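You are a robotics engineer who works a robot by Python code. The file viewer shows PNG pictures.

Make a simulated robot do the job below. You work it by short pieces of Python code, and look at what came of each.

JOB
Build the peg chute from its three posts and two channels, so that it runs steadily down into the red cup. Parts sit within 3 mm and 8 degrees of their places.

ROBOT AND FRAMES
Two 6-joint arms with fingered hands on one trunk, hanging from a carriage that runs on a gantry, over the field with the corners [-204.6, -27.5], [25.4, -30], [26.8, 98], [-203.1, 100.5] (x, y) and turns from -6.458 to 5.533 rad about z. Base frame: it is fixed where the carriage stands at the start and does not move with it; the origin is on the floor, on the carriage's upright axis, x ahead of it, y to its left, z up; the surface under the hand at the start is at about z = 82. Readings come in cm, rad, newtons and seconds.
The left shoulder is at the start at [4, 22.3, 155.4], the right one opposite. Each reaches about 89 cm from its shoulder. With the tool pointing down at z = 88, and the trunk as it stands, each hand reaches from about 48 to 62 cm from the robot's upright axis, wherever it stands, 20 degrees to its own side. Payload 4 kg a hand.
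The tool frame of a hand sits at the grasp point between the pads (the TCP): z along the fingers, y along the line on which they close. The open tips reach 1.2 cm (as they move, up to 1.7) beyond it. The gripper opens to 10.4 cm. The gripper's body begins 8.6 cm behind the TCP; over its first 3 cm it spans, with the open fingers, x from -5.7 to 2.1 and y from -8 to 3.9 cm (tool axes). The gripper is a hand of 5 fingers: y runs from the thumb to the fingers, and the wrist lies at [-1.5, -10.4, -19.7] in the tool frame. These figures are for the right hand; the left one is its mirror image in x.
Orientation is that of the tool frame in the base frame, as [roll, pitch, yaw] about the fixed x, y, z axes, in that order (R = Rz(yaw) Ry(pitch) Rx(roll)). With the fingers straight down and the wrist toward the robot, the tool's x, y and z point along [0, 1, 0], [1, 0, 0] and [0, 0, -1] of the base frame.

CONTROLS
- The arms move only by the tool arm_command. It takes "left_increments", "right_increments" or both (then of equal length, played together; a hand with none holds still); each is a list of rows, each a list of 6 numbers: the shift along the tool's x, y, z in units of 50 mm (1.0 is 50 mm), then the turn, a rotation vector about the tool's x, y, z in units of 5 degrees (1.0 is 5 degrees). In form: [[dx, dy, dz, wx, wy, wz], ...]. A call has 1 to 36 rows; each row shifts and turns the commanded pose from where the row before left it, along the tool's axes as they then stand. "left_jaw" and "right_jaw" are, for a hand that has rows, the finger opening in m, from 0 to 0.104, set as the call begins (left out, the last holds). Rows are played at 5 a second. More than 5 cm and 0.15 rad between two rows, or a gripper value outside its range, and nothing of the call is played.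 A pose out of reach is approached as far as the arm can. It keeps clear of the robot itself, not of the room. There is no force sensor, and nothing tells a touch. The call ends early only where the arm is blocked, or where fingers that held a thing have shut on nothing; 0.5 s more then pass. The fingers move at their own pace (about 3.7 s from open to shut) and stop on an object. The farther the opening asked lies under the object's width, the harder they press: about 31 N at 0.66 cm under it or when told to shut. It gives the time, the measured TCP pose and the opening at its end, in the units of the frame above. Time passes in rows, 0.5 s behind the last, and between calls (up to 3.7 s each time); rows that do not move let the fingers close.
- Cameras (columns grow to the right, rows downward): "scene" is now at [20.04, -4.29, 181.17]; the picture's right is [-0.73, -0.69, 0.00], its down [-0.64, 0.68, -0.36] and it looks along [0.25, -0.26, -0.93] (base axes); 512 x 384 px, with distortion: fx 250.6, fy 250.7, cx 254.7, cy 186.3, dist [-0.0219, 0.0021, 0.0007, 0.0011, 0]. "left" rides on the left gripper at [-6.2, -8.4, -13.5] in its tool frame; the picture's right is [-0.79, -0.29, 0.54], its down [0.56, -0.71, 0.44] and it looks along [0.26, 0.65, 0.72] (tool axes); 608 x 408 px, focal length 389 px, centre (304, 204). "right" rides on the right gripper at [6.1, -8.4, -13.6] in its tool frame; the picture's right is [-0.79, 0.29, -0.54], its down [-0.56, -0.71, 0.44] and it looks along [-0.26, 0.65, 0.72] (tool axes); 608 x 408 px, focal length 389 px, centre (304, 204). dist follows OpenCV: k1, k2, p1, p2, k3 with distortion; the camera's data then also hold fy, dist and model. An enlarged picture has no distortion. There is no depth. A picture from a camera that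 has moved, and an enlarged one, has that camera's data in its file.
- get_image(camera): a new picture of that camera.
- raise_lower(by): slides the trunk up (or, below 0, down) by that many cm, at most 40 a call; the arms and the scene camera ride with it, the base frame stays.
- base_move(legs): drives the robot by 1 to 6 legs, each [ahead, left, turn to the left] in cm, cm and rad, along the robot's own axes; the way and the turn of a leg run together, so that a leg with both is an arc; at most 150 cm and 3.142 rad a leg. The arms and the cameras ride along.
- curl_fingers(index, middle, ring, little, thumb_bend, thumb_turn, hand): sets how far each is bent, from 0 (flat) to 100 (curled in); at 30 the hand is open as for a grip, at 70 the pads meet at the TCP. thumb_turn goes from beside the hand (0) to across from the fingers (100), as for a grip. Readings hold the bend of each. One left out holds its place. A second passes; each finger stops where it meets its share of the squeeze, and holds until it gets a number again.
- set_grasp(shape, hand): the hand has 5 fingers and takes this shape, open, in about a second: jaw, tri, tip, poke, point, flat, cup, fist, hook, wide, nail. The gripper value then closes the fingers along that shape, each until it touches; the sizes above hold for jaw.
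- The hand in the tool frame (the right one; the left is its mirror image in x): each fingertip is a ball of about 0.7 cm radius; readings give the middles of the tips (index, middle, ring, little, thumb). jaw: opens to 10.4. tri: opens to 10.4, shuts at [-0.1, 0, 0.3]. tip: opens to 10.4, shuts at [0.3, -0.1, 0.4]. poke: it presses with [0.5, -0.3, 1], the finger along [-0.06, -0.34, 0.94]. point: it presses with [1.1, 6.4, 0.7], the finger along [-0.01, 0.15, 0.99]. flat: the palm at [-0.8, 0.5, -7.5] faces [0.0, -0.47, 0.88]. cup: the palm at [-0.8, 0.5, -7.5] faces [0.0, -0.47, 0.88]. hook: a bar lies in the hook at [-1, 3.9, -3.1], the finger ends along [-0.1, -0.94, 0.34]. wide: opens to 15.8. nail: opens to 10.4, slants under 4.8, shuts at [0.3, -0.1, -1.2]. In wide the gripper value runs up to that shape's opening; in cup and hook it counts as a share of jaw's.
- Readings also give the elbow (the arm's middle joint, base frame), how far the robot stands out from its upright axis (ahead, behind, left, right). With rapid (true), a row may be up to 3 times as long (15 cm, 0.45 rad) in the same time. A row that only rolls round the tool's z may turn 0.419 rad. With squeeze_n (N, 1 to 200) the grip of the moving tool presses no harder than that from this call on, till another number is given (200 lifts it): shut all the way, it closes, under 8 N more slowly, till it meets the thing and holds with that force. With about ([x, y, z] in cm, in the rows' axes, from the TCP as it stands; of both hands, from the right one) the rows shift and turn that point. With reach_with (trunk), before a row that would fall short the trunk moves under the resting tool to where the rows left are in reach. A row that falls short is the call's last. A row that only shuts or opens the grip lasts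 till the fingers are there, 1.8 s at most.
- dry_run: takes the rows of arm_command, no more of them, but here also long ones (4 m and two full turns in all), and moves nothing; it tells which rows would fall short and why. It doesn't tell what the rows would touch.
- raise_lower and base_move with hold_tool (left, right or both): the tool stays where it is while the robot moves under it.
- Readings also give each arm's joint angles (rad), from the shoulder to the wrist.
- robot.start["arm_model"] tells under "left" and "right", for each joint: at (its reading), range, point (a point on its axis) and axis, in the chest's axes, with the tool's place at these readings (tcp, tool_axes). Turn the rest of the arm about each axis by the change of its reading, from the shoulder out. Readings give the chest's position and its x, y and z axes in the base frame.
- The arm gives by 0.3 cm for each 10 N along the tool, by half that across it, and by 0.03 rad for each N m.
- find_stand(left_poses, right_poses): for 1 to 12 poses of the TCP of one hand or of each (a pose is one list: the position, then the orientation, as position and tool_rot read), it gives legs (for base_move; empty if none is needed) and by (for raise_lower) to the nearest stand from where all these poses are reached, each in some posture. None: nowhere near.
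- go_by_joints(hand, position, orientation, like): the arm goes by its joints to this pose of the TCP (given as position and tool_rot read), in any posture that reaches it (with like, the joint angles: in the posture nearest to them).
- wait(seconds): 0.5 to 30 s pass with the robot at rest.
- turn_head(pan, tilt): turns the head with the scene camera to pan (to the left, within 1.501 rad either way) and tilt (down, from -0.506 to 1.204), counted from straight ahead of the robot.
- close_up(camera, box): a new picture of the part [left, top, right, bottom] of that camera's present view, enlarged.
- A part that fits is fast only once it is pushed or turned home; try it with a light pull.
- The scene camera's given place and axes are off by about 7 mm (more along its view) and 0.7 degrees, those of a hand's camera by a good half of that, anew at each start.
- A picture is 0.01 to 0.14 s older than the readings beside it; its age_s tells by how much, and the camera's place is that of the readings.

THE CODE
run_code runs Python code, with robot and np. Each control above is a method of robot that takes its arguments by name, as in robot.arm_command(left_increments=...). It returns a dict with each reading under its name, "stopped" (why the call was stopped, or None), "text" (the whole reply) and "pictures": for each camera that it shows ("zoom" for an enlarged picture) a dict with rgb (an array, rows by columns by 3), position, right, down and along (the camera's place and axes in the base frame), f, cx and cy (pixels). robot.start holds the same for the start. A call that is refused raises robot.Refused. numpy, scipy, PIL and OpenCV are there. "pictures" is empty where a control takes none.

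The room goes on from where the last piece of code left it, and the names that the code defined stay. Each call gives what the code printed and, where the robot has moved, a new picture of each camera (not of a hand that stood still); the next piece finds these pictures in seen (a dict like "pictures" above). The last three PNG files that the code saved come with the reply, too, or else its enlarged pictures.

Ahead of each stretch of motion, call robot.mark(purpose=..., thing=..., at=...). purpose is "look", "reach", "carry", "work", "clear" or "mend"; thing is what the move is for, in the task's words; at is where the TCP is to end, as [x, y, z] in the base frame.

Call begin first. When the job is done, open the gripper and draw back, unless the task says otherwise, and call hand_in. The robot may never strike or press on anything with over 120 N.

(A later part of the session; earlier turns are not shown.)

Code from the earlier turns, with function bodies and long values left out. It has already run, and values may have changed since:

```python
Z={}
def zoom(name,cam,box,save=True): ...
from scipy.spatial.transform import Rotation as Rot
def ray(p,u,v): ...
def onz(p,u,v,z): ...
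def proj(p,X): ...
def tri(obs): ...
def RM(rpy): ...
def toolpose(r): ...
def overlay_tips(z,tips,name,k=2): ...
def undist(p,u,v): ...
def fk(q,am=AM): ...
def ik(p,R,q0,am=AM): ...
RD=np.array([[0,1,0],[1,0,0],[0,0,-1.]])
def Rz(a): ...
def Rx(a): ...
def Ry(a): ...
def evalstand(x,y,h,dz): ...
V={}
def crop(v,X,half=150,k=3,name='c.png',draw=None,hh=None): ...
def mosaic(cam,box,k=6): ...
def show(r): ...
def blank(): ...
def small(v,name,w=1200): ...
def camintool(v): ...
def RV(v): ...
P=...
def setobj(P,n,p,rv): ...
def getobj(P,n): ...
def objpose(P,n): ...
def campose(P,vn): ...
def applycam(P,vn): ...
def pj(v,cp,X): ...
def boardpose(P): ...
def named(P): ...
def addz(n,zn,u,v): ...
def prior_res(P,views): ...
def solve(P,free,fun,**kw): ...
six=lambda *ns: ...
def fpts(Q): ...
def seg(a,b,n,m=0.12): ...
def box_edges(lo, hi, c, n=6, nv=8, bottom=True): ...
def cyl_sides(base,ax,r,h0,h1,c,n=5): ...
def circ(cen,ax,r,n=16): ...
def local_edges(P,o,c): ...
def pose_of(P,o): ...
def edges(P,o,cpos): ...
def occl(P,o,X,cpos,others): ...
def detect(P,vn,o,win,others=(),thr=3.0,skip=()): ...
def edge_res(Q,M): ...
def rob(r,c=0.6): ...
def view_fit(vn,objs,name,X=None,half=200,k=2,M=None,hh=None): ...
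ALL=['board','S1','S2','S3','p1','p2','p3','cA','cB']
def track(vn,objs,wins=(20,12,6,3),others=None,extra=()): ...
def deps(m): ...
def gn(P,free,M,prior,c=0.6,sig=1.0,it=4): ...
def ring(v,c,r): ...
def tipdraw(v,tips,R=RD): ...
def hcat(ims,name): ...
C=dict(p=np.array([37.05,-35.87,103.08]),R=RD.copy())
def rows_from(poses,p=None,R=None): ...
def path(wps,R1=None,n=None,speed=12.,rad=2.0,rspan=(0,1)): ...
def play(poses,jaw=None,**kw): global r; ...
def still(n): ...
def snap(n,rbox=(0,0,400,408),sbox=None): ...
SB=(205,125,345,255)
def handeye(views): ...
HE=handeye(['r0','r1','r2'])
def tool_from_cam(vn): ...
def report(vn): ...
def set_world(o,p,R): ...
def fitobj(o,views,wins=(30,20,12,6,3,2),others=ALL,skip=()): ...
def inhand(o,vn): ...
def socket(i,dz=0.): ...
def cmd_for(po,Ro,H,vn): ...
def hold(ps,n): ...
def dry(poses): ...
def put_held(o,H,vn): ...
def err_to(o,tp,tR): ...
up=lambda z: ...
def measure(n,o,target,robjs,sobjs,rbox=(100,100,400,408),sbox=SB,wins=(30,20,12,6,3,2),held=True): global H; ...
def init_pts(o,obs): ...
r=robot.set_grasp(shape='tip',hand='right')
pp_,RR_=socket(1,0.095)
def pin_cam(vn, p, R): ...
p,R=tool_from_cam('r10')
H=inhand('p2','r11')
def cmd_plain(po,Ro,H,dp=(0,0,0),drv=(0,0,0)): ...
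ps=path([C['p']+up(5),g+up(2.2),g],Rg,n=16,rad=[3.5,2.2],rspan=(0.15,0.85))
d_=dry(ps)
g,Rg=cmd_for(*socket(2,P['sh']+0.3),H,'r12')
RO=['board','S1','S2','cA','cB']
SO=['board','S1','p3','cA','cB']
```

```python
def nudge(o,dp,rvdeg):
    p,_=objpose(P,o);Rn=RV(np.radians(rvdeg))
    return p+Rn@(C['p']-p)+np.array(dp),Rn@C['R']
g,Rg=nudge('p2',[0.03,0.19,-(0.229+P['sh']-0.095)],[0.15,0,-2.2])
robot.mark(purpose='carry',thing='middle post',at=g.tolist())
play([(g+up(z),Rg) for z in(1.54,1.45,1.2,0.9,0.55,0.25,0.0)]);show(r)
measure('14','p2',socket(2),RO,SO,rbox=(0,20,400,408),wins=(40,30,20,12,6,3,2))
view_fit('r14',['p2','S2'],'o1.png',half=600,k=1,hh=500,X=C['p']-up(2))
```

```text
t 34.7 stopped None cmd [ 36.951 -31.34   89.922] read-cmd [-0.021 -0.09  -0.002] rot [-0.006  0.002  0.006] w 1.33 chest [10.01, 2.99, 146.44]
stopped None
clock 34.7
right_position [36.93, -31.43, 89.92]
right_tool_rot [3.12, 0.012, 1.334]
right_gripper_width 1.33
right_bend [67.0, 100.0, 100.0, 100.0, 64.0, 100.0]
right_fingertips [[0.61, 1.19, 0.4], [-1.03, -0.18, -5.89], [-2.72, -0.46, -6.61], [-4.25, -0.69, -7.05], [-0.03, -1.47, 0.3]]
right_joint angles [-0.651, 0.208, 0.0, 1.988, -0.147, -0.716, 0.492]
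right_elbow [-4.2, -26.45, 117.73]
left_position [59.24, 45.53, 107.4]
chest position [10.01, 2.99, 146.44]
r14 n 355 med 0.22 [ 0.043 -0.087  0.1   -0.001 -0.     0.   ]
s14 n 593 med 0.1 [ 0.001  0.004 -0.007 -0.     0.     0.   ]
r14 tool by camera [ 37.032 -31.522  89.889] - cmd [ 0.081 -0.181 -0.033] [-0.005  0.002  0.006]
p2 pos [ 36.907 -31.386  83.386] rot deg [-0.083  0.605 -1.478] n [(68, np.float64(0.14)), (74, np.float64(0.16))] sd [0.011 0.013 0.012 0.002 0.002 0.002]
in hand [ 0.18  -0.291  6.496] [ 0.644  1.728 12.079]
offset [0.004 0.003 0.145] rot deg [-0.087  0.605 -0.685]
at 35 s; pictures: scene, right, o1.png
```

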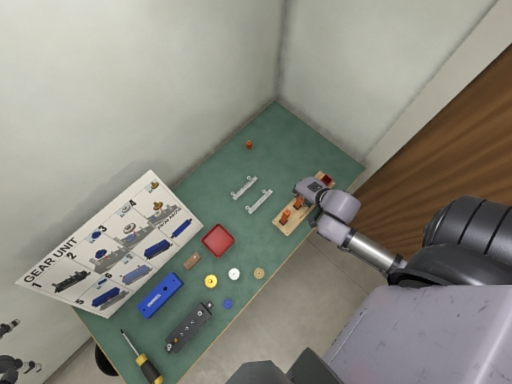

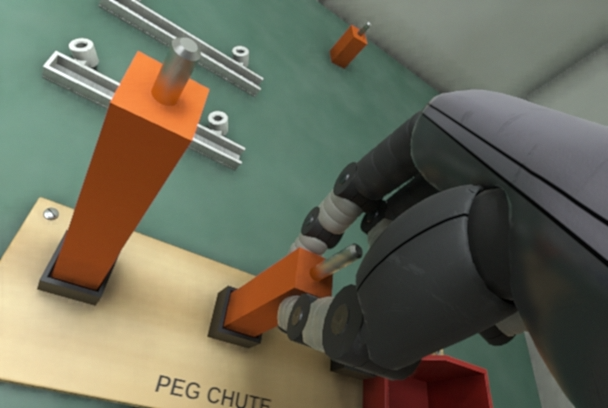

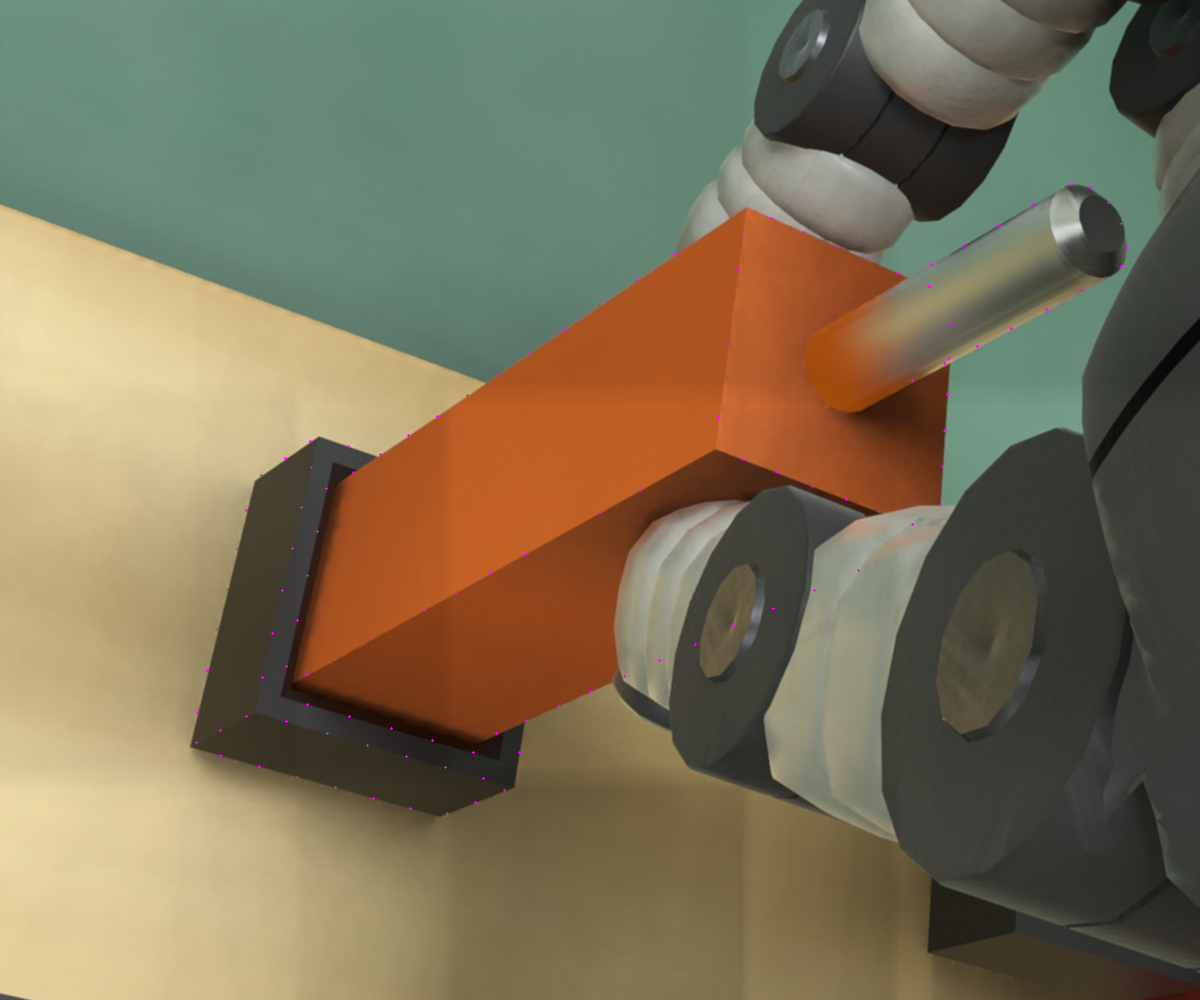

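```python
g=C['p']+[-0.06,0,-0.5]
robot.mark(purpose='work',thing='middle post',at=g.tolist())
play(path([g],n=3),jaw=0.0,squeeze_n=20)
measure('15','p2',socket(2),RO,SO,rbox=(0,20,400,408),wins=(40,30,20,12,6,3,2))
g=C['p']+up(0.65)
play(path([g],n=3))
measure('16','p2',socket(2),RO,SO,rbox=(0,20,400,408),wins=(40,30,20,12,6,3,2))
view_fit('r16',['p2','S2'],'o1.png',half=600,k=1,hh=500,X=C['p']-up(2))
```

```text
t 35.5 stopped None cmd [ 36.891 -31.34   89.422] read-cmd [ 0.089 -0.06   0.268] rot [-0.006 -0.     0.006] w 1.27 chest [10.02, 2.95, 146.46]
r15 n 353 med 0.23 [ 0.062 -0.068  0.02  -0.001 -0.002 -0.001]
s15 n 591 med 0.09 [-0.001  0.007 -0.006 -0.     0.     0.   ]
r15 tool by camera [ 37.046 -31.482  89.757] - cmd [ 0.155 -0.141  0.335] [-0.006 -0.001  0.007]
p2 pos [ 36.906 -31.404  83.342] rot deg [-0.066  0.718  0.237] n [(68, np.float64(0.16)), (73, np.float64(0.11))] sd [0.012 0.013 0.012 0.002 0.002 0.002]
in hand [ 0.12  -0.31   6.408] [ 0.708  2.018 13.778]
offset [ 0.003 -0.015  0.101] rot deg [-0.059  0.718  1.03 ]
t 36.6 stopped None cmd [ 36.891 -31.34   90.072] read-cmd [-0.031 -0.29   0.088] rot [-0.006  0.002  0.006] w 1.22 chest [10.03, 2.99, 146.44]
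r16 n 359 med 0.24 [-0.016 -0.216  0.007 -0.    -0.001  0.001]
s16 n 591 med 0.09 [ 0.002  0.001 -0.005  0.     0.     0.   ]
r16 tool by camera [ 36.915 -31.474  90.067] - cmd [ 0.023 -0.134 -0.005] [-0.005  0.001  0.006]
p2 pos [ 36.909 -31.398  83.567] rot deg [-0.091 -0.414  0.762] n [(64, np.float64(0.17)), (71, np.float64(0.13))] sd [0.011 0.013 0.013 0.002 0.002 0.002]
in hand [ 0.146 -0.17   6.497] [ 0.76   0.788 14.336]
offset [ 0.006 -0.009  0.326] rot deg [-0.097 -0.413  1.556]
at 37 s; pictures: scene, o1.png
```

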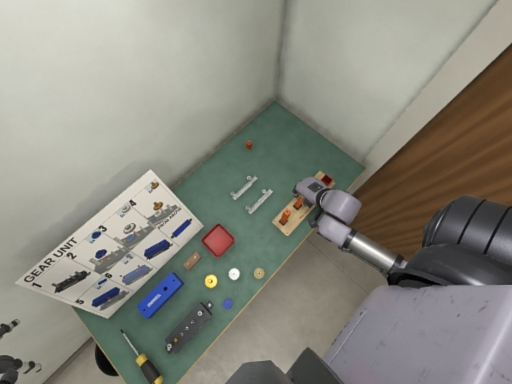

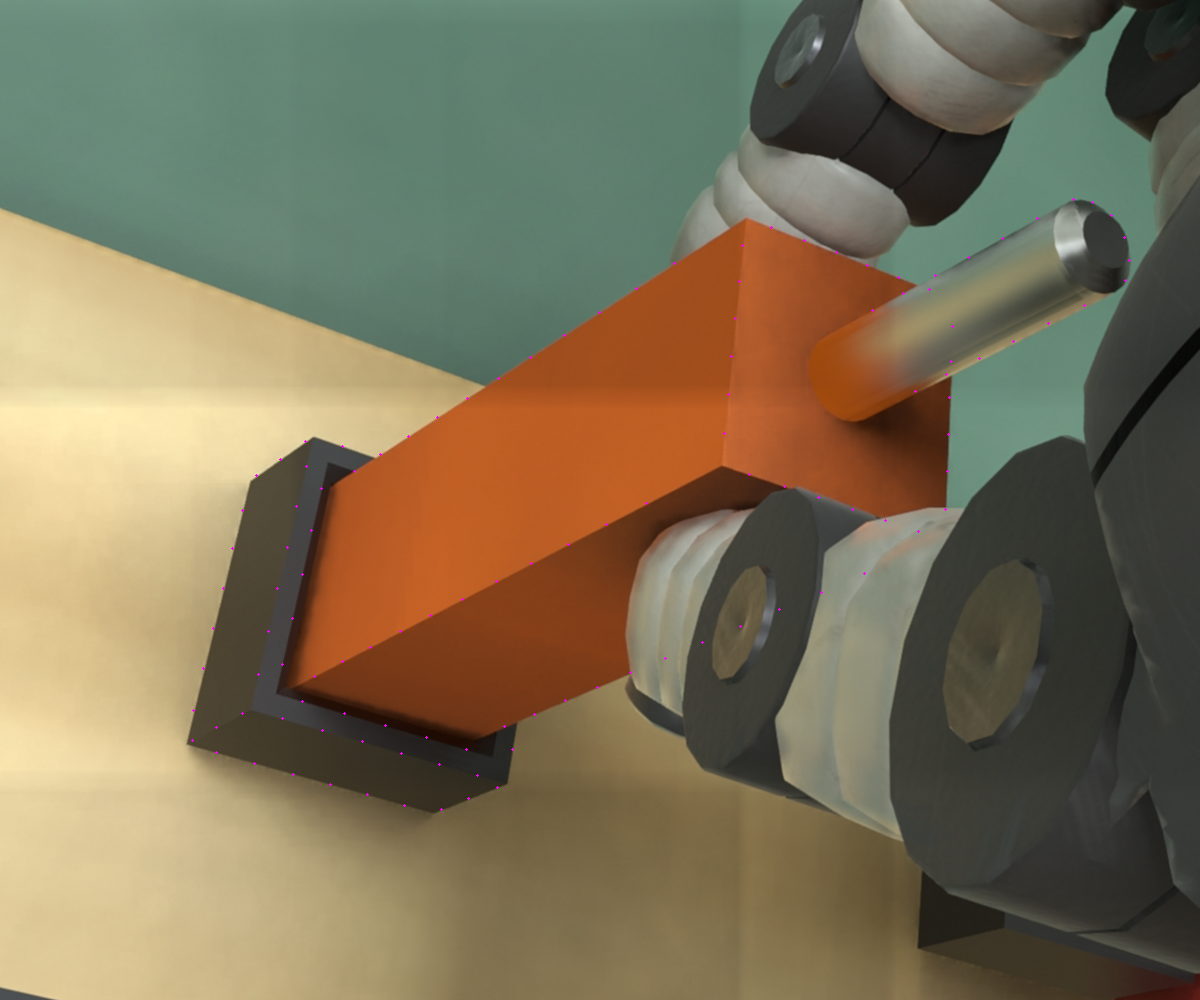

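```python
fitobj('p1',['r13','r14','r16','s13','s16'],(20,12,6,3,2));err_to('p1',*socket(1))
def sq(c,R,h): return np.array([c+R@[a*h,b*h,0] for a,b in((1,1),(1,-1),(-1,-1),(-1,1),(1,1))])
c2,Rb=socket(2)
crop(V['r2'],c2+up(.7),170,3,'o1.png',[sq(c2,Rb,0.92),sq(c2+up(P['sh']-0.2),Rb,0.92)])
p3,R3=objpose(P,'p3')
a,_=crop(V['r13'],p3,75,6,None);b,_=crop(V['r12'],p3,75,6,None);hcat([a,b],'o2.png')
pa,Ra=objpose(P,'cA')
crop(V['r13'],pa+[0,-5,-0.5],150,3.5,'o3.png')
```

```text
p1 pos [ 37.021 -23.4    83.334] rot deg [ 0.046 -0.014  0.758] n [(70, np.float64(0.39)), (70, np.float64(0.37)), (71, np.float64(0.36)), (85, np.float64(0.2)), (87, np.float64(0.19))] sd [0.007 0.002 0.003 0.    0.001 0.001]
offset [ 0.007 -0.001  0.093] rot deg [ 0.046 -0.015  1.551]
at 37 s; pictures: o1.png, o2.png, o3.png
```

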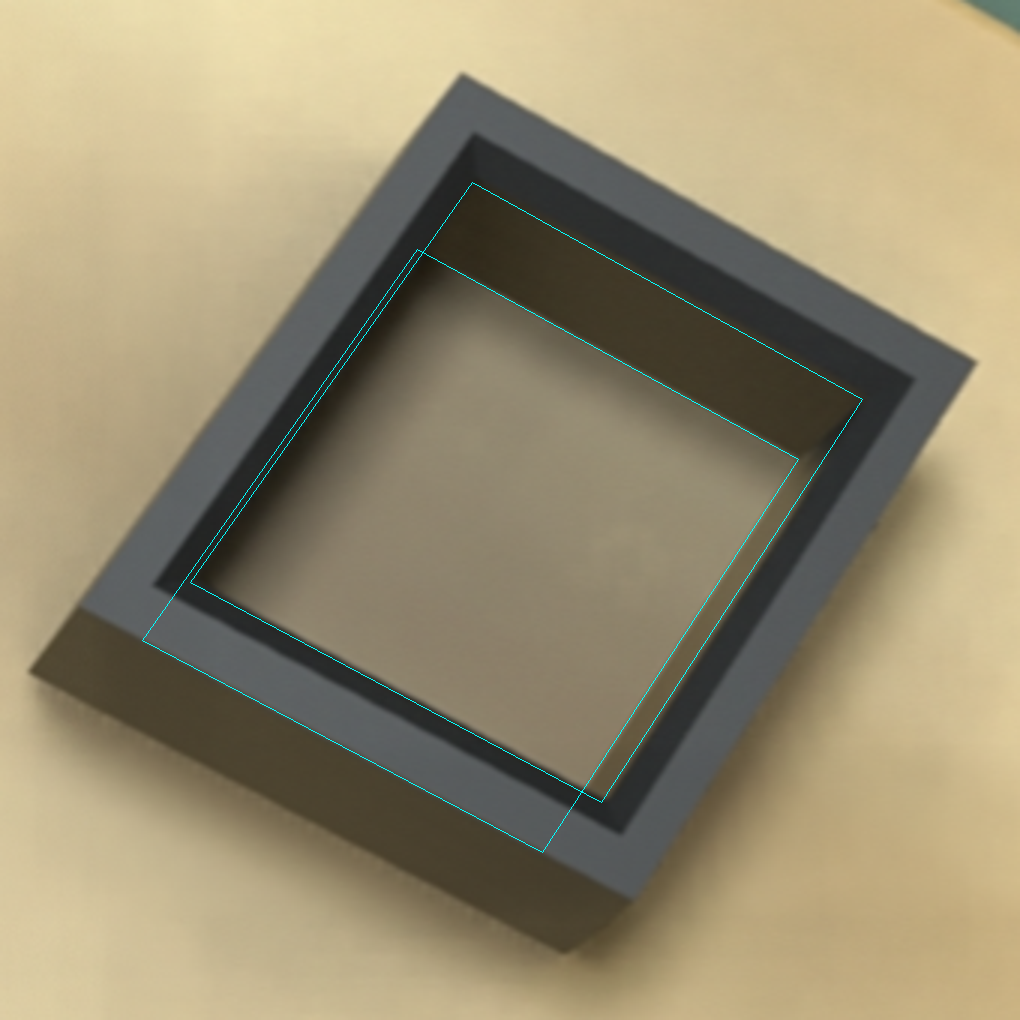

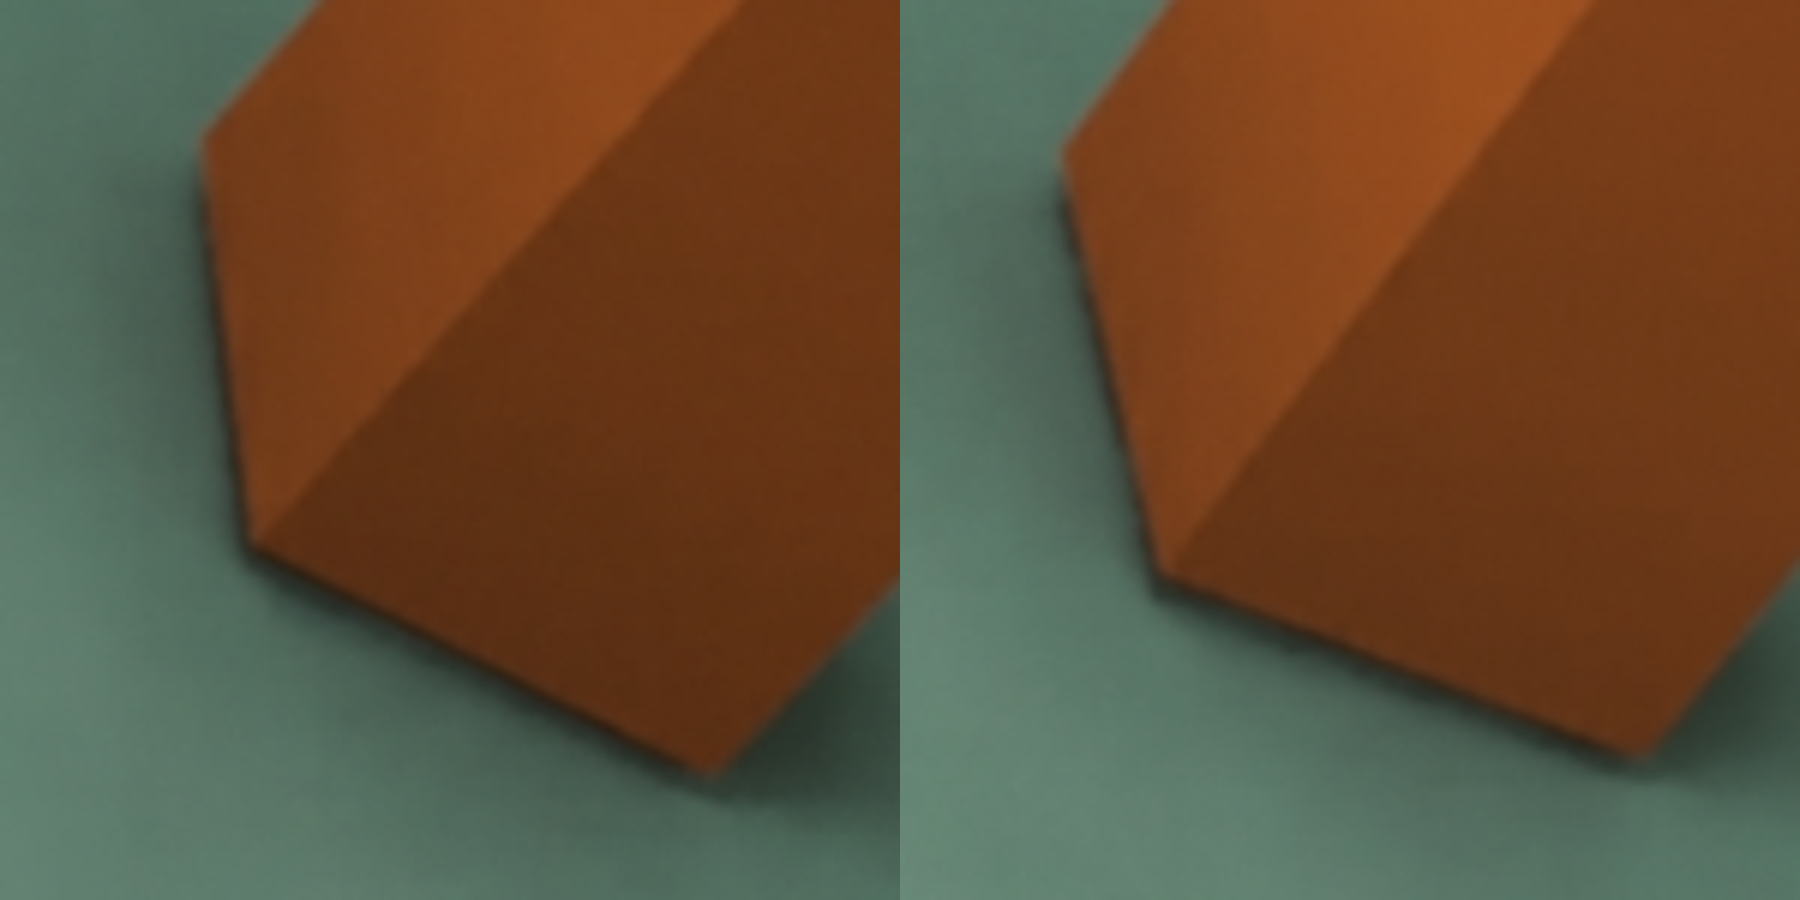

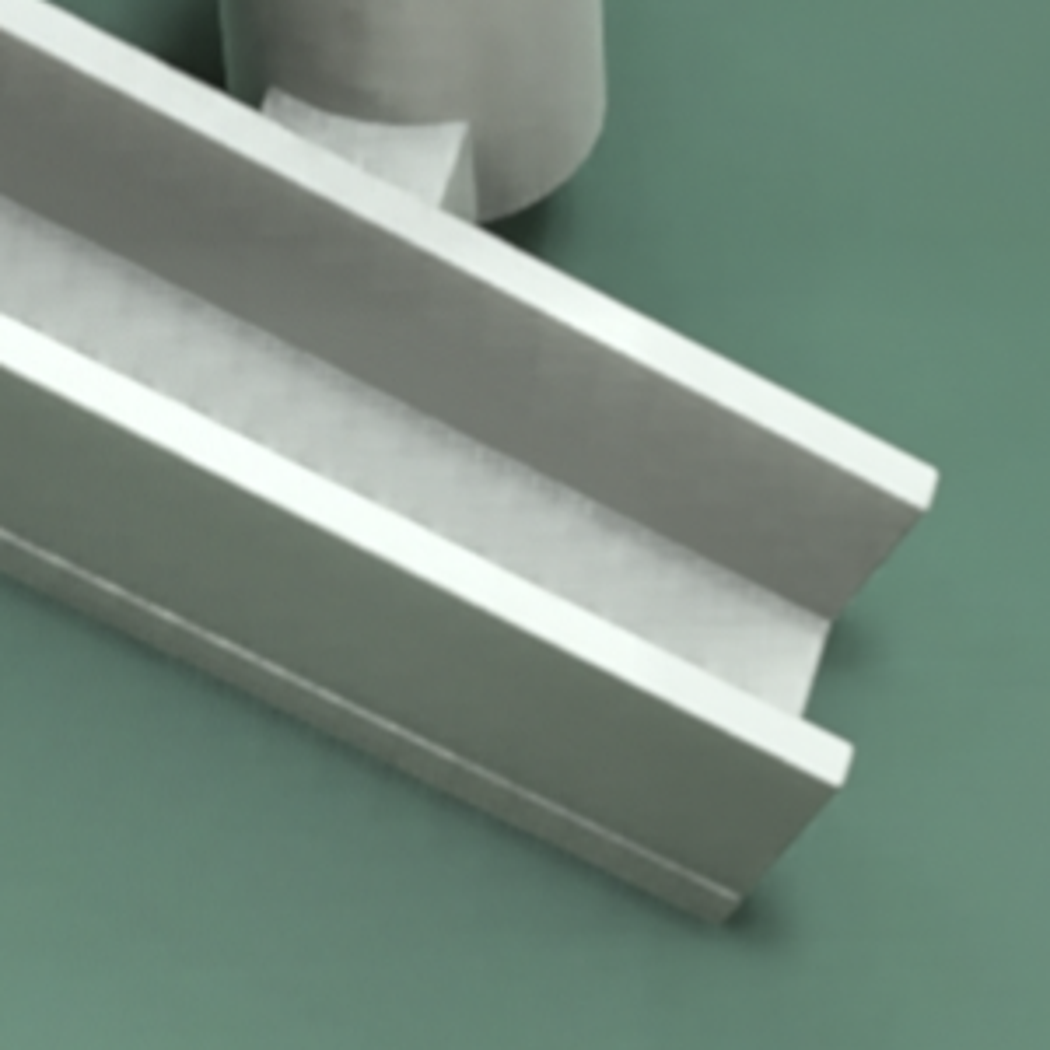

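```python
zf=C['p']+[0.03,0.03,-0.225]   # command with the foot on the floor, unloaded
R_=C['R']
robot.mark(purpose='work',thing='middle post',at=zf.tolist())
ps=[(zf+up(z),R_) for z in(0.6,1.2,1.55,1.55,1.25,0.8,0.3,0.0)]+[(zf+[-0.1,0,-0.45],R_),(zf+[-0.22,0,-0.9],R_),(zf+[-0.22,0,-0.9],R_)]
play(ps,jaw=0.0,squeeze_n=28);show(r)
measure('17','p2',socket(2),RO,SO,rbox=(0,20,400,408),wins=(40,30,20,12,6,3,2))
view_fit('r17',['p2','S2'],'o1.png',half=600,k=1,hh=500,X=C['p']-up(2))
```

```text
t 38.9 stopped None cmd [ 36.701 -31.31   88.947] read-cmd [ 0.219 -0.24   0.803] rot [-0.004 -0.007  0.007] w 1.18 chest [10.04, 2.95, 146.47]
stopped None
clock 38.9
right_position [36.92, -31.55, 89.75]
right_tool_rot [3.112, 0.008, 1.335]
right_gripper_width 1.18
right_bend [67.0, 100.0, 100.0, 100.0, 64.0, 100.0]
right_fingertips [[0.57, 1.14, 0.42], [-1.03, -0.18, -5.89], [-2.72, -0.46, -6.61], [-4.25, -0.69, -7.05], [-0.1, -1.32, 0.18]]
right_joint angles [-0.656, 0.202, 0.0, 1.977, -0.157, -0.691, 0.499]
right_elbow [-4.11, -26.39, 117.81]
left_position [59.22, 45.49, 107.22]
chest position [10.04, 2.95, 146.47]
r17 n 347 med 0.25 [ 0.163 -0.18   0.022 -0.    -0.001 -0.   ]
s17 n 589 med 0.09 [ 0.003  0.003 -0.008 -0.     0.     0.   ]
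r17 tool by camera [ 36.948 -31.488  89.698] - cmd [ 0.247 -0.177  0.751] [-0.006 -0.007  0.006]
p2 pos [ 36.907 -31.395  83.332] rot deg [0.11  0.158 1.044] n [(64, np.float64(0.13)), (73, np.float64(0.13))] sd [0.012 0.014 0.012 0.002 0.002 0.002]
in hand [ 0.143 -0.253  6.36 ] [ 0.875  1.811 14.63 ]
offset [ 0.003 -0.006  0.091] rot deg [0.112 0.157 1.838]
at 39 s; pictures: scene, right, o1.png
```

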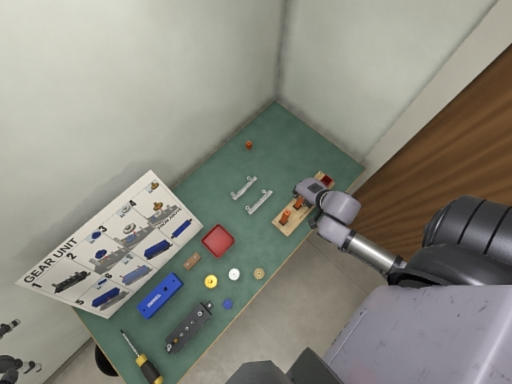

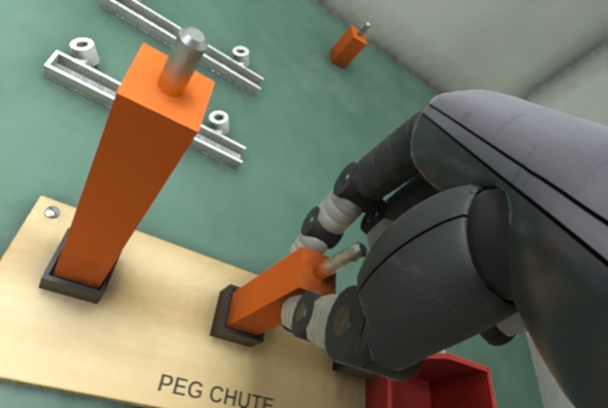

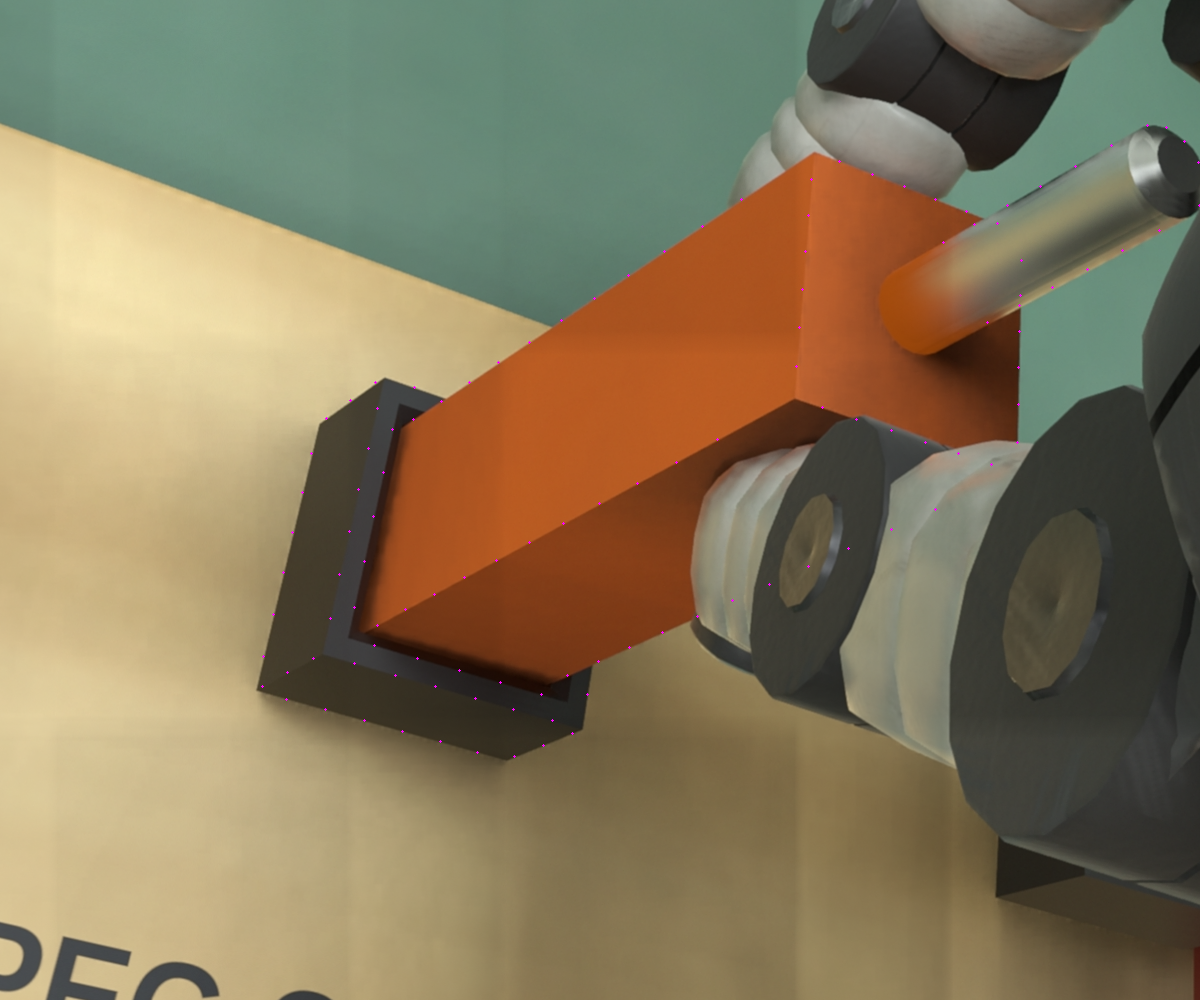

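```python
play(path([zf+up(0.1)],n=4))
measure('18','p2',socket(2),RO,SO,rbox=(0,20,400,408),wins=(40,30,20,12,6,3,2))
view_fit('r18',['p2','S2'],'o1.png',half=600,k=1,hh=500,X=C['p']-up(2))
```

```text
t 40.2 stopped None cmd [ 36.921 -31.31   89.947] read-cmd [-0.041 -0.07  -0.037] rot [-0.005 -0.     0.006] w 1.14 chest [10.02, 2.99, 146.43]
r18 n 363 med 0.22 [ 0.    -0.069  0.058  0.    -0.002  0.002]
s18 n 596 med 0.1 [ 0.001 -0.    -0.007  0.     0.     0.   ]
r18 tool by camera [ 36.919 -31.449  89.949] - cmd [-0.002 -0.139  0.001] [-0.006  0.001  0.006]
p2 pos [ 36.879 -31.38   83.46 ] rot deg [-0.578  0.245 -0.687] n [(60, np.float64(0.15)), (72, np.float64(0.1))] sd [0.011 0.012 0.013 0.002 0.002 0.002]
in hand [ 0.132 -0.203  6.485] [ 0.2    1.402 12.892]
offset [-0.024  0.009  0.218] rot deg [-0.578  0.246  0.106]
at 40 s; pictures: scene, o1.png
```

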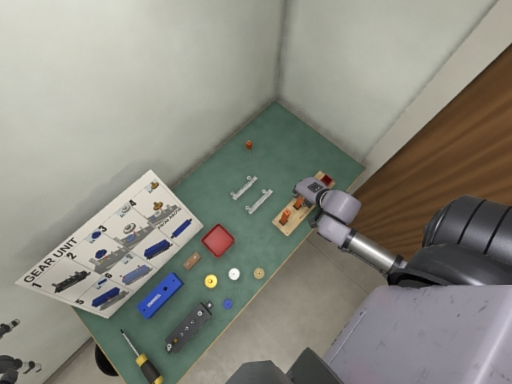

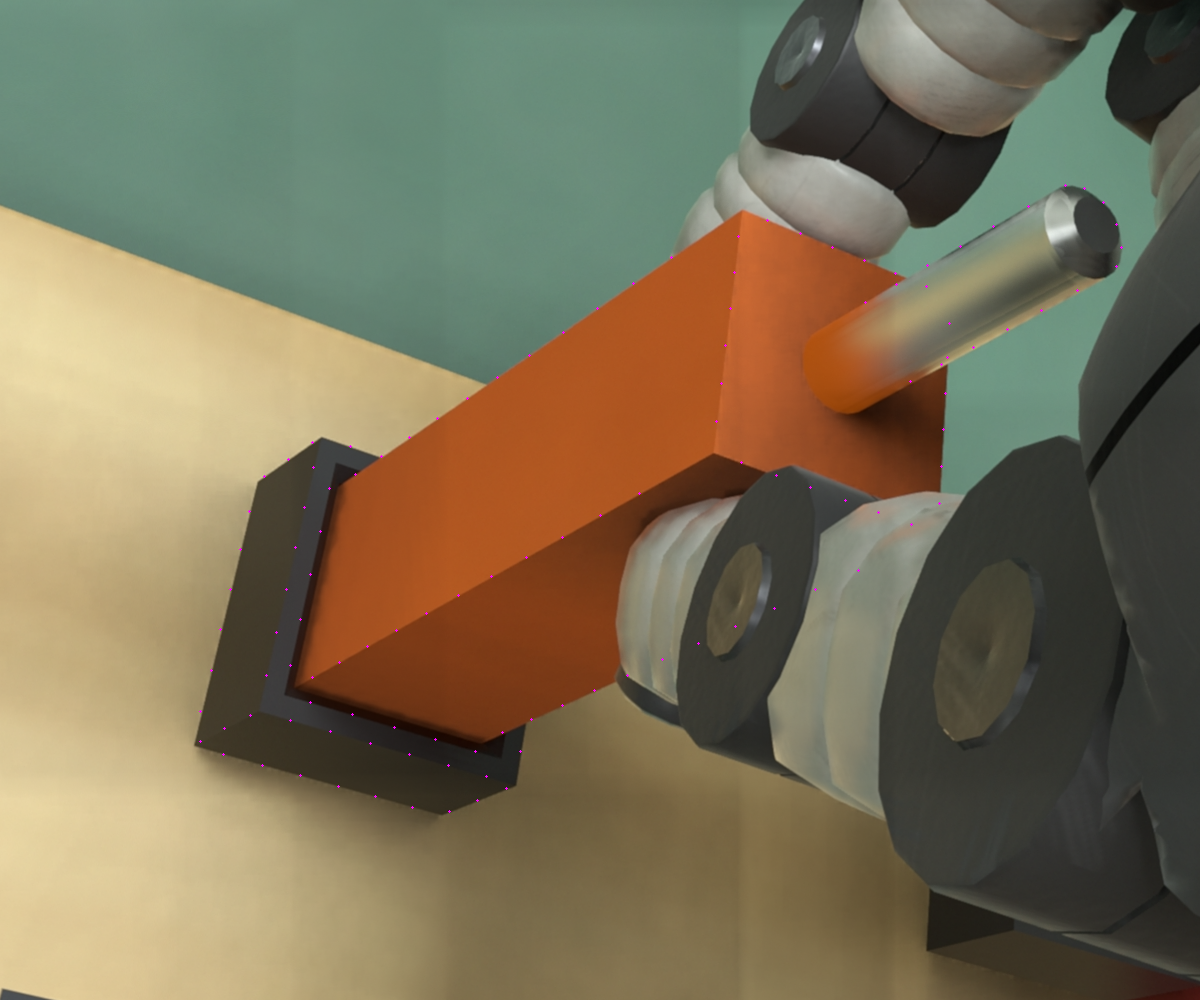

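```python
for n,a,b in(('near+x',(416,243),(305,114)),('near-x',(384,299),(340,154)),('mid+x',(469,251),(342,62)),('far-x',(502,337),(407,74)),('mid-x',(448,302),(379,97))):
    o=[]
    for zn,uv,vn in(('r_b',a,'r0'),('s_b',b,'s0')):
        z=Z[zn];m=V[vn];o.append((m,(uv[0]-z['cx'])/z['f']*m['f']+m['cx'],(uv[1]-z['cy'])/z['f']*m['f']+m['cy']))
    print(n,tri(o))
a=zf-up(0.1);R_=C['R']
robot.mark(purpose='clear',thing='middle post',at=(a+up(6)).tolist())
play([(a,R_)])
play(still(3),jaw=0.042)
Rg=Rz(np.degrees(P['p3.c'])-14)@RD
g=np.array([P['p3.x'],P['p3.y'],P['zt']+P['h3']-0.85])-Rg@[0.13,-0.12,0]+[-0.06,0.14,0.03]
robot.mark(purpose='reach',thing='short post',at=g.tolist())
ps=path([a+up(7.5),g+up(7),g],Rg,n=20,rad=[2.5,4],rspan=(0.28,0.8))
d_=dry(ps);print(d_);print(np.array([p_ for p_,_ in ps]))
if d_.startswith('every') and r['right_gripper_width']>3: play(ps,jaw=0.042);show(r)
```

```text
near+x (array([ 36.754, -40.63 ,  85.064]), [0.09, 0.09])
near-x (array([ 33.3  , -40.578,  83.806]), [0.01, 0.01])
mid+x (array([ 36.582, -43.261,  88.68 ]), [0.63, 0.63])
far-x (array([ 33.056, -46.438,  88.364]), [0.06, 0.06])
mid-x (array([ 33.076, -42.867,  89.359]), [0.47, 0.47])
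t 40.8 stopped None cmd [ 36.921 -31.31   89.747] read-cmd [ 0.049 -0.19  -0.017] rot [-0.005 -0.     0.006] w 1.14 chest [10.03, 2.98, 146.45]
t 42.5 stopped None cmd [ 36.921 -31.31   89.747] read-cmd [-0.101 -0.13   0.023] rot [-0.004  0.     0.007] w 4.36 chest [10.02, 2.99, 146.44]
every row is in reach
[[ 36.921 -31.31   90.017]
 [ 36.921 -31.31   90.821]
 [ 36.921 -31.31   92.138]
 [ 36.921 -31.31   93.936]
 [ 37.21  -31.371  96.124]
 [ 39.492 -31.848  96.833]
 [ 42.329 -32.441  96.377]
 [ 45.404 -33.084  95.882]
 [ 48.64  -33.76   95.361]
 [ 51.957 -34.454  94.827]
 [ 55.275 -35.147  94.293]
 [ 58.511 -35.824  93.772]
 [ 61.585 -36.466  93.278]
 [ 64.416 -37.058  92.785]
 [ 66.601 -37.515  91.498]
 [ 67.503 -37.703  89.493]
 [ 67.6   -37.724  87.7  ]
 [ 67.6   -37.724  86.383]
 [ 67.6   -37.724  85.579]
 [ 67.6   -37.724  85.309]]
t 46.8 stopped None cmd [ 67.6   -37.724  85.309] read-cmd [-0.07  -0.256  0.011] rot [0.    0.002 0.004] w 4.36 chest [10.02, 2.99, 146.44]
stopped None
clock 46.8
right_position [67.53, -37.98, 85.32]
right_tool_rot [-3.14, 0.0, 1.54]
right_gripper_width 4.36
right_bend [54.0, 93.0, 95.0, 96.0, 52.0, 100.0]
right_fingertips [[0.76, 2.81, 0.42], [-0.97, -0.47, -4.75], [-2.55, -0.7, -5.48], [-4.12, -0.96, -6.24], [0.02, -2.96, 0.31]]
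right_joint angles [0.403, 0.244, 0.0, 0.878, 0.361, -0.663, -0.204]
right_elbow [29.94, -27.7, 117.57]
left_position [59.18, 45.54, 107.23]
chest position [10.02, 2.99, 146.44]
at 47 s; pictures: scene, right
```

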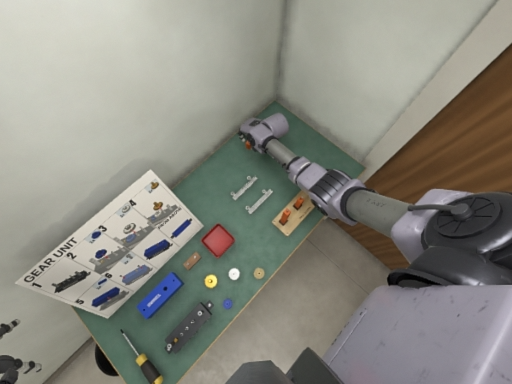

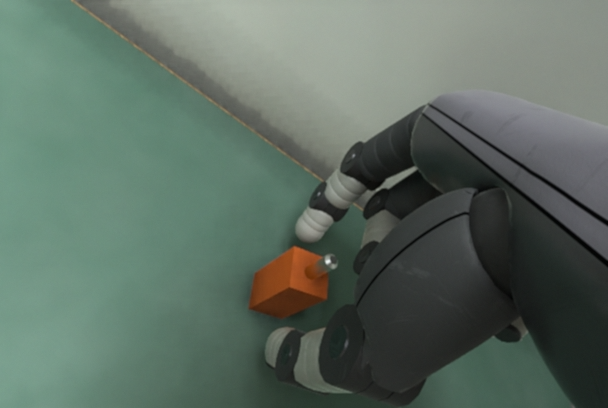

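```python
snap('19',(190,150,420,400),SB)
track('r19',['p3'],(30,20,12,6,3),others=ALL);track('s19',['board','S1','S2','cA','cB'],(3,2),others=ALL);report('r19')
p,R=tool_from_cam('r19');print('post at tips',R.T@(objpose(P,'p3')[0]+[0,0,P['h3']-1.0]-p))
set_world('p2',*socket(2,0.093))
cc=np.array([35,-43.5,85.])
a,oa=crop(V['r0'],cc,260,2,'o1.png');b,ob=crop(V['s5'],cc,80,8,'o2.png');print(oa,ob)
view_fit('s19',['p1','p2','S1','S2'],'o3.png',half=110,k=4)
```

```text
r19 n 72 med 0.18 [ 0.062  0.125 -0.007 -0.002 -0.     0.001]
s19 n 562 med 0.09 [ 0.002  0.004 -0.006 -0.     0.     0.   ]
r19 tool by camera [ 67.479 -37.947  85.202] - cmd [-0.122 -0.223 -0.107] [0.    0.002 0.001]
post at tips [0.219 0.059 0.073]
(1126, 1285) (622, 282)
at 47 s; pictures: o1.png, o2.png, o3.png
```

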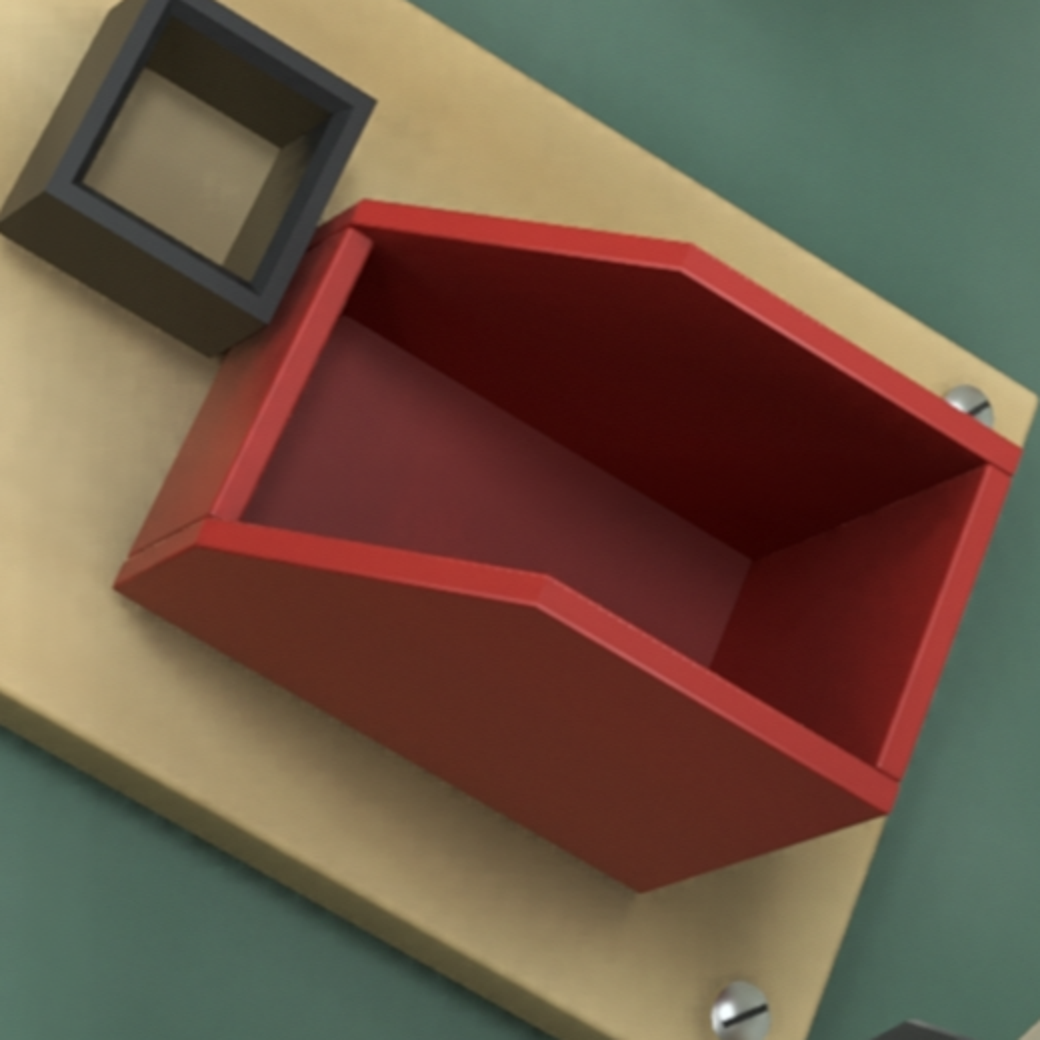

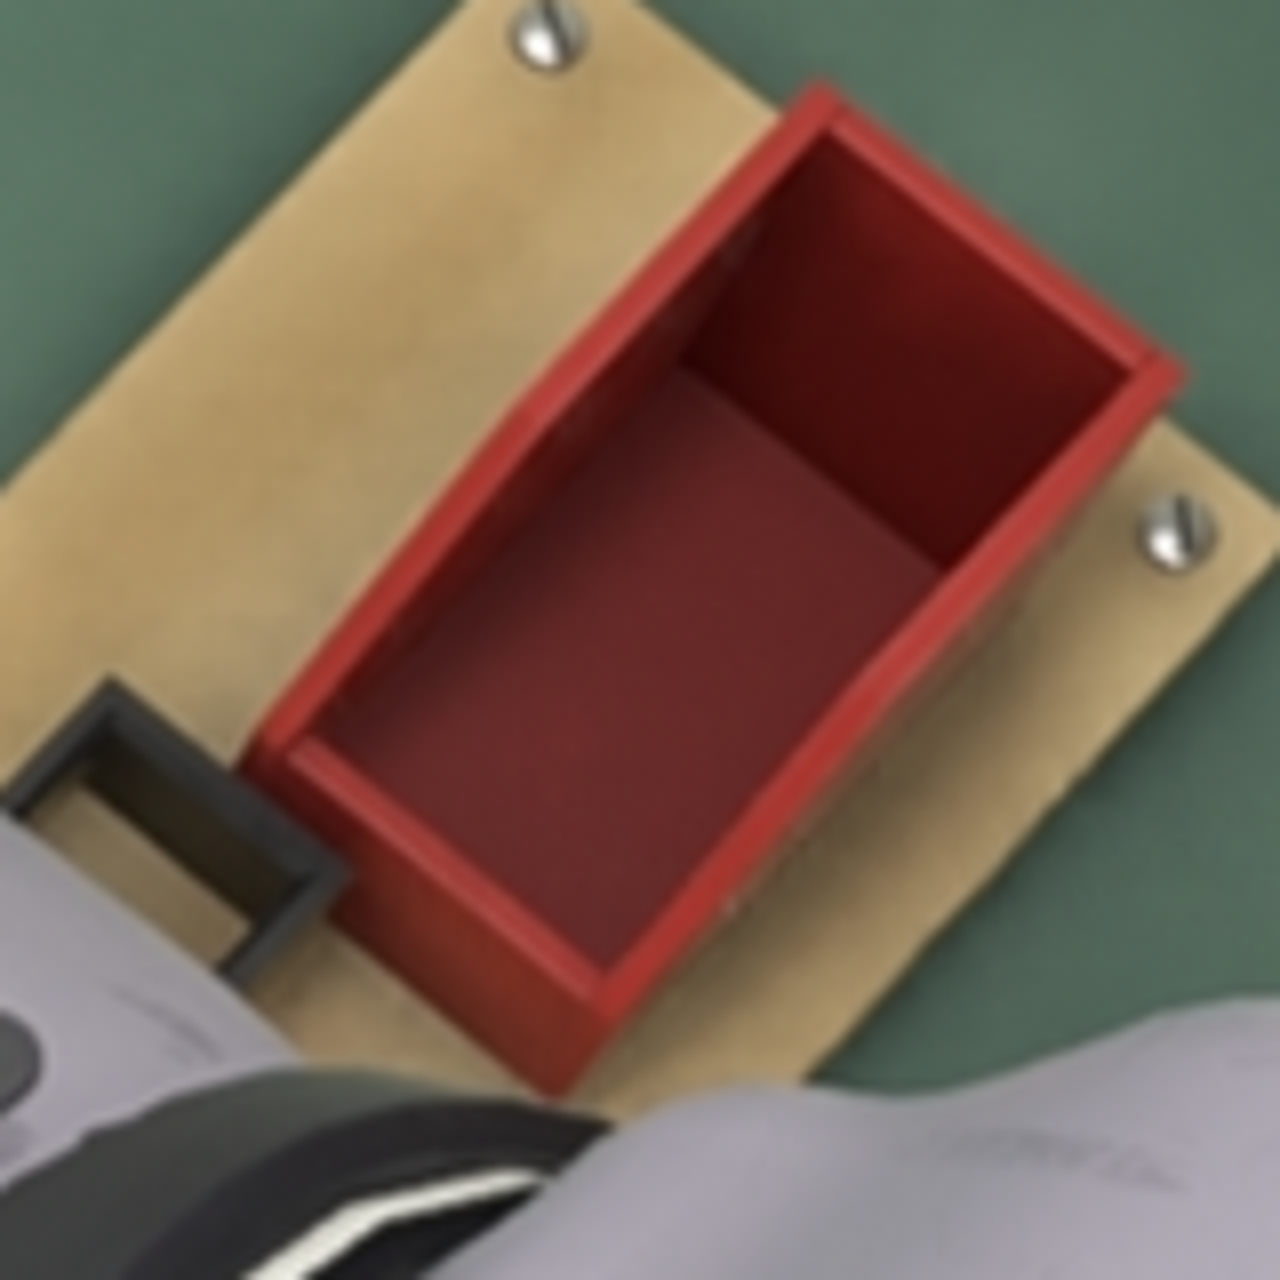

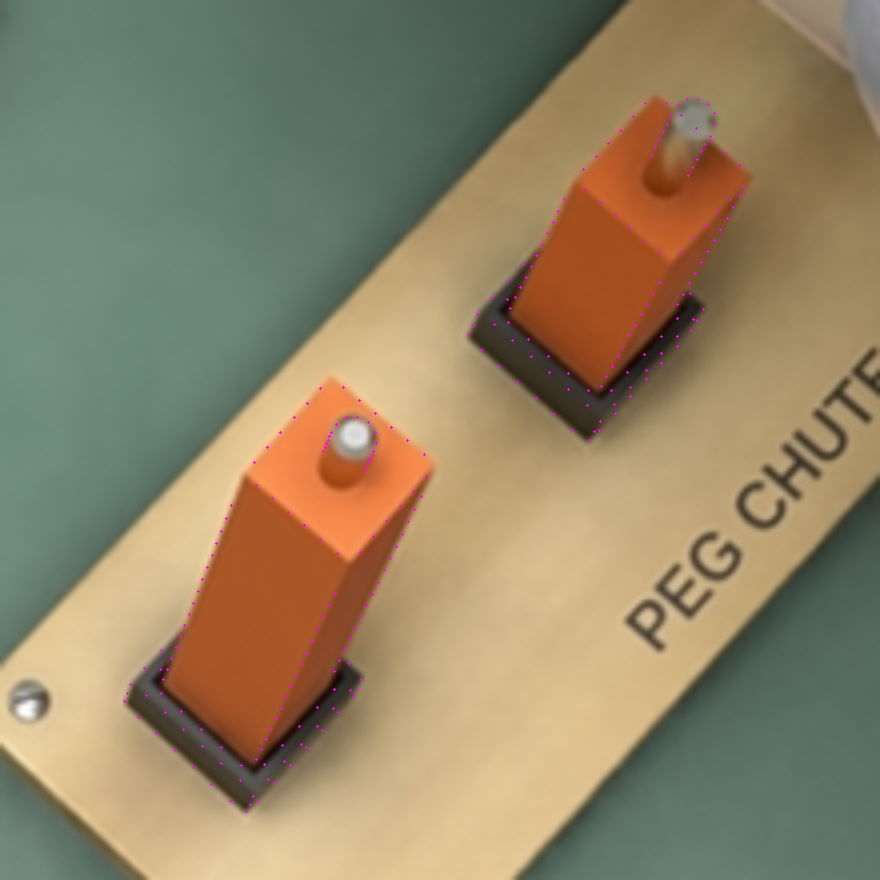

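```python
for n,a,b in(('near-x',(200,545),(612,1022)),('near+x',(362,201),(255,735)),('far-x',(888,812),(1190,372)),('far+x',(1022,452),(820,72)),('mid+x',(692,243),(520,400))):
    print(n,tri([(V['r0'],oa[0]+a[0]/2,oa[1]+a[1]/2),(V['s5'],ob[0]+b[0]/8-.44,ob[1]+b[1]/8-.44)]))
g=C['p']+C['R']@[0.1,0.16,-0.03]
robot.mark(purpose='reach',thing='short post',at=g.tolist())
play([(g,C['R'])]*6,jaw=0.0,squeeze_n=15);show(r)
snap('20',(190,150,420,400))
p,R=tool_from_cam('r19');pin_cam('r20',p+g-V['r19']['cmd']['p'],R)
fitobj('p3',['r20'],(40,30,20,12,6,3,2));H=inhand('p3','r20')
view_fit('r20',['p3'],'o1.png',half=450,k=1,X=C['p'])
```

```text
near-x (array([ 33.301, -40.762,  85.119]), [0.02, 0.02])
near+x (array([ 36.797, -40.743,  85.18 ]), [0.02, 0.02])
far-x (array([ 33.159, -46.628,  88.07 ]), [0.0, 0.0])
far+x (array([ 36.762, -46.785,  87.917]), [0.02, 0.02])
mid+x (array([ 36.768, -42.939,  88.081]), [0.01, 0.01])
t 48.5 stopped None cmd [ 67.764 -37.629  85.339] read-cmd [ 0.006 -0.181  0.001] rot [0.    0.002 0.004] w 1.44 chest [10.02, 2.99, 146.44]
stopped None
clock 48.5
right_position [67.77, -37.81, 85.34]
right_tool_rot [-3.14, 0.0, 1.54]
right_gripper_width 1.44
right_bend [66.0, 93.0, 95.0, 96.0, 63.0, 100.0]
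right_fingertips [[0.72, 1.24, 0.4], [-0.97, -0.47, -4.75], [-2.57, -0.66, -5.58], [-4.12, -0.96, -6.24], [0.02, -1.62, 0.3]]
right_joint angles [0.412, 0.243, 0.0, 0.867, 0.358, -0.66, -0.206]
right_elbow [30.21, -27.33, 117.05]
left_position [59.18, 45.54, 107.23]
chest position [10.02, 2.99, 146.44]
p3 pos [ 67.452 -37.708  82.396] rot deg [-0.092  0.878 13.142] n [(64, np.float64(0.18))] sd [0.009 0.007 0.018 0.001 0.001 0.002]
in hand [ 0.137 -0.188  2.836] [-0.039  0.753 15.064]
at 48 s; pictures: scene, right, o1.png
```

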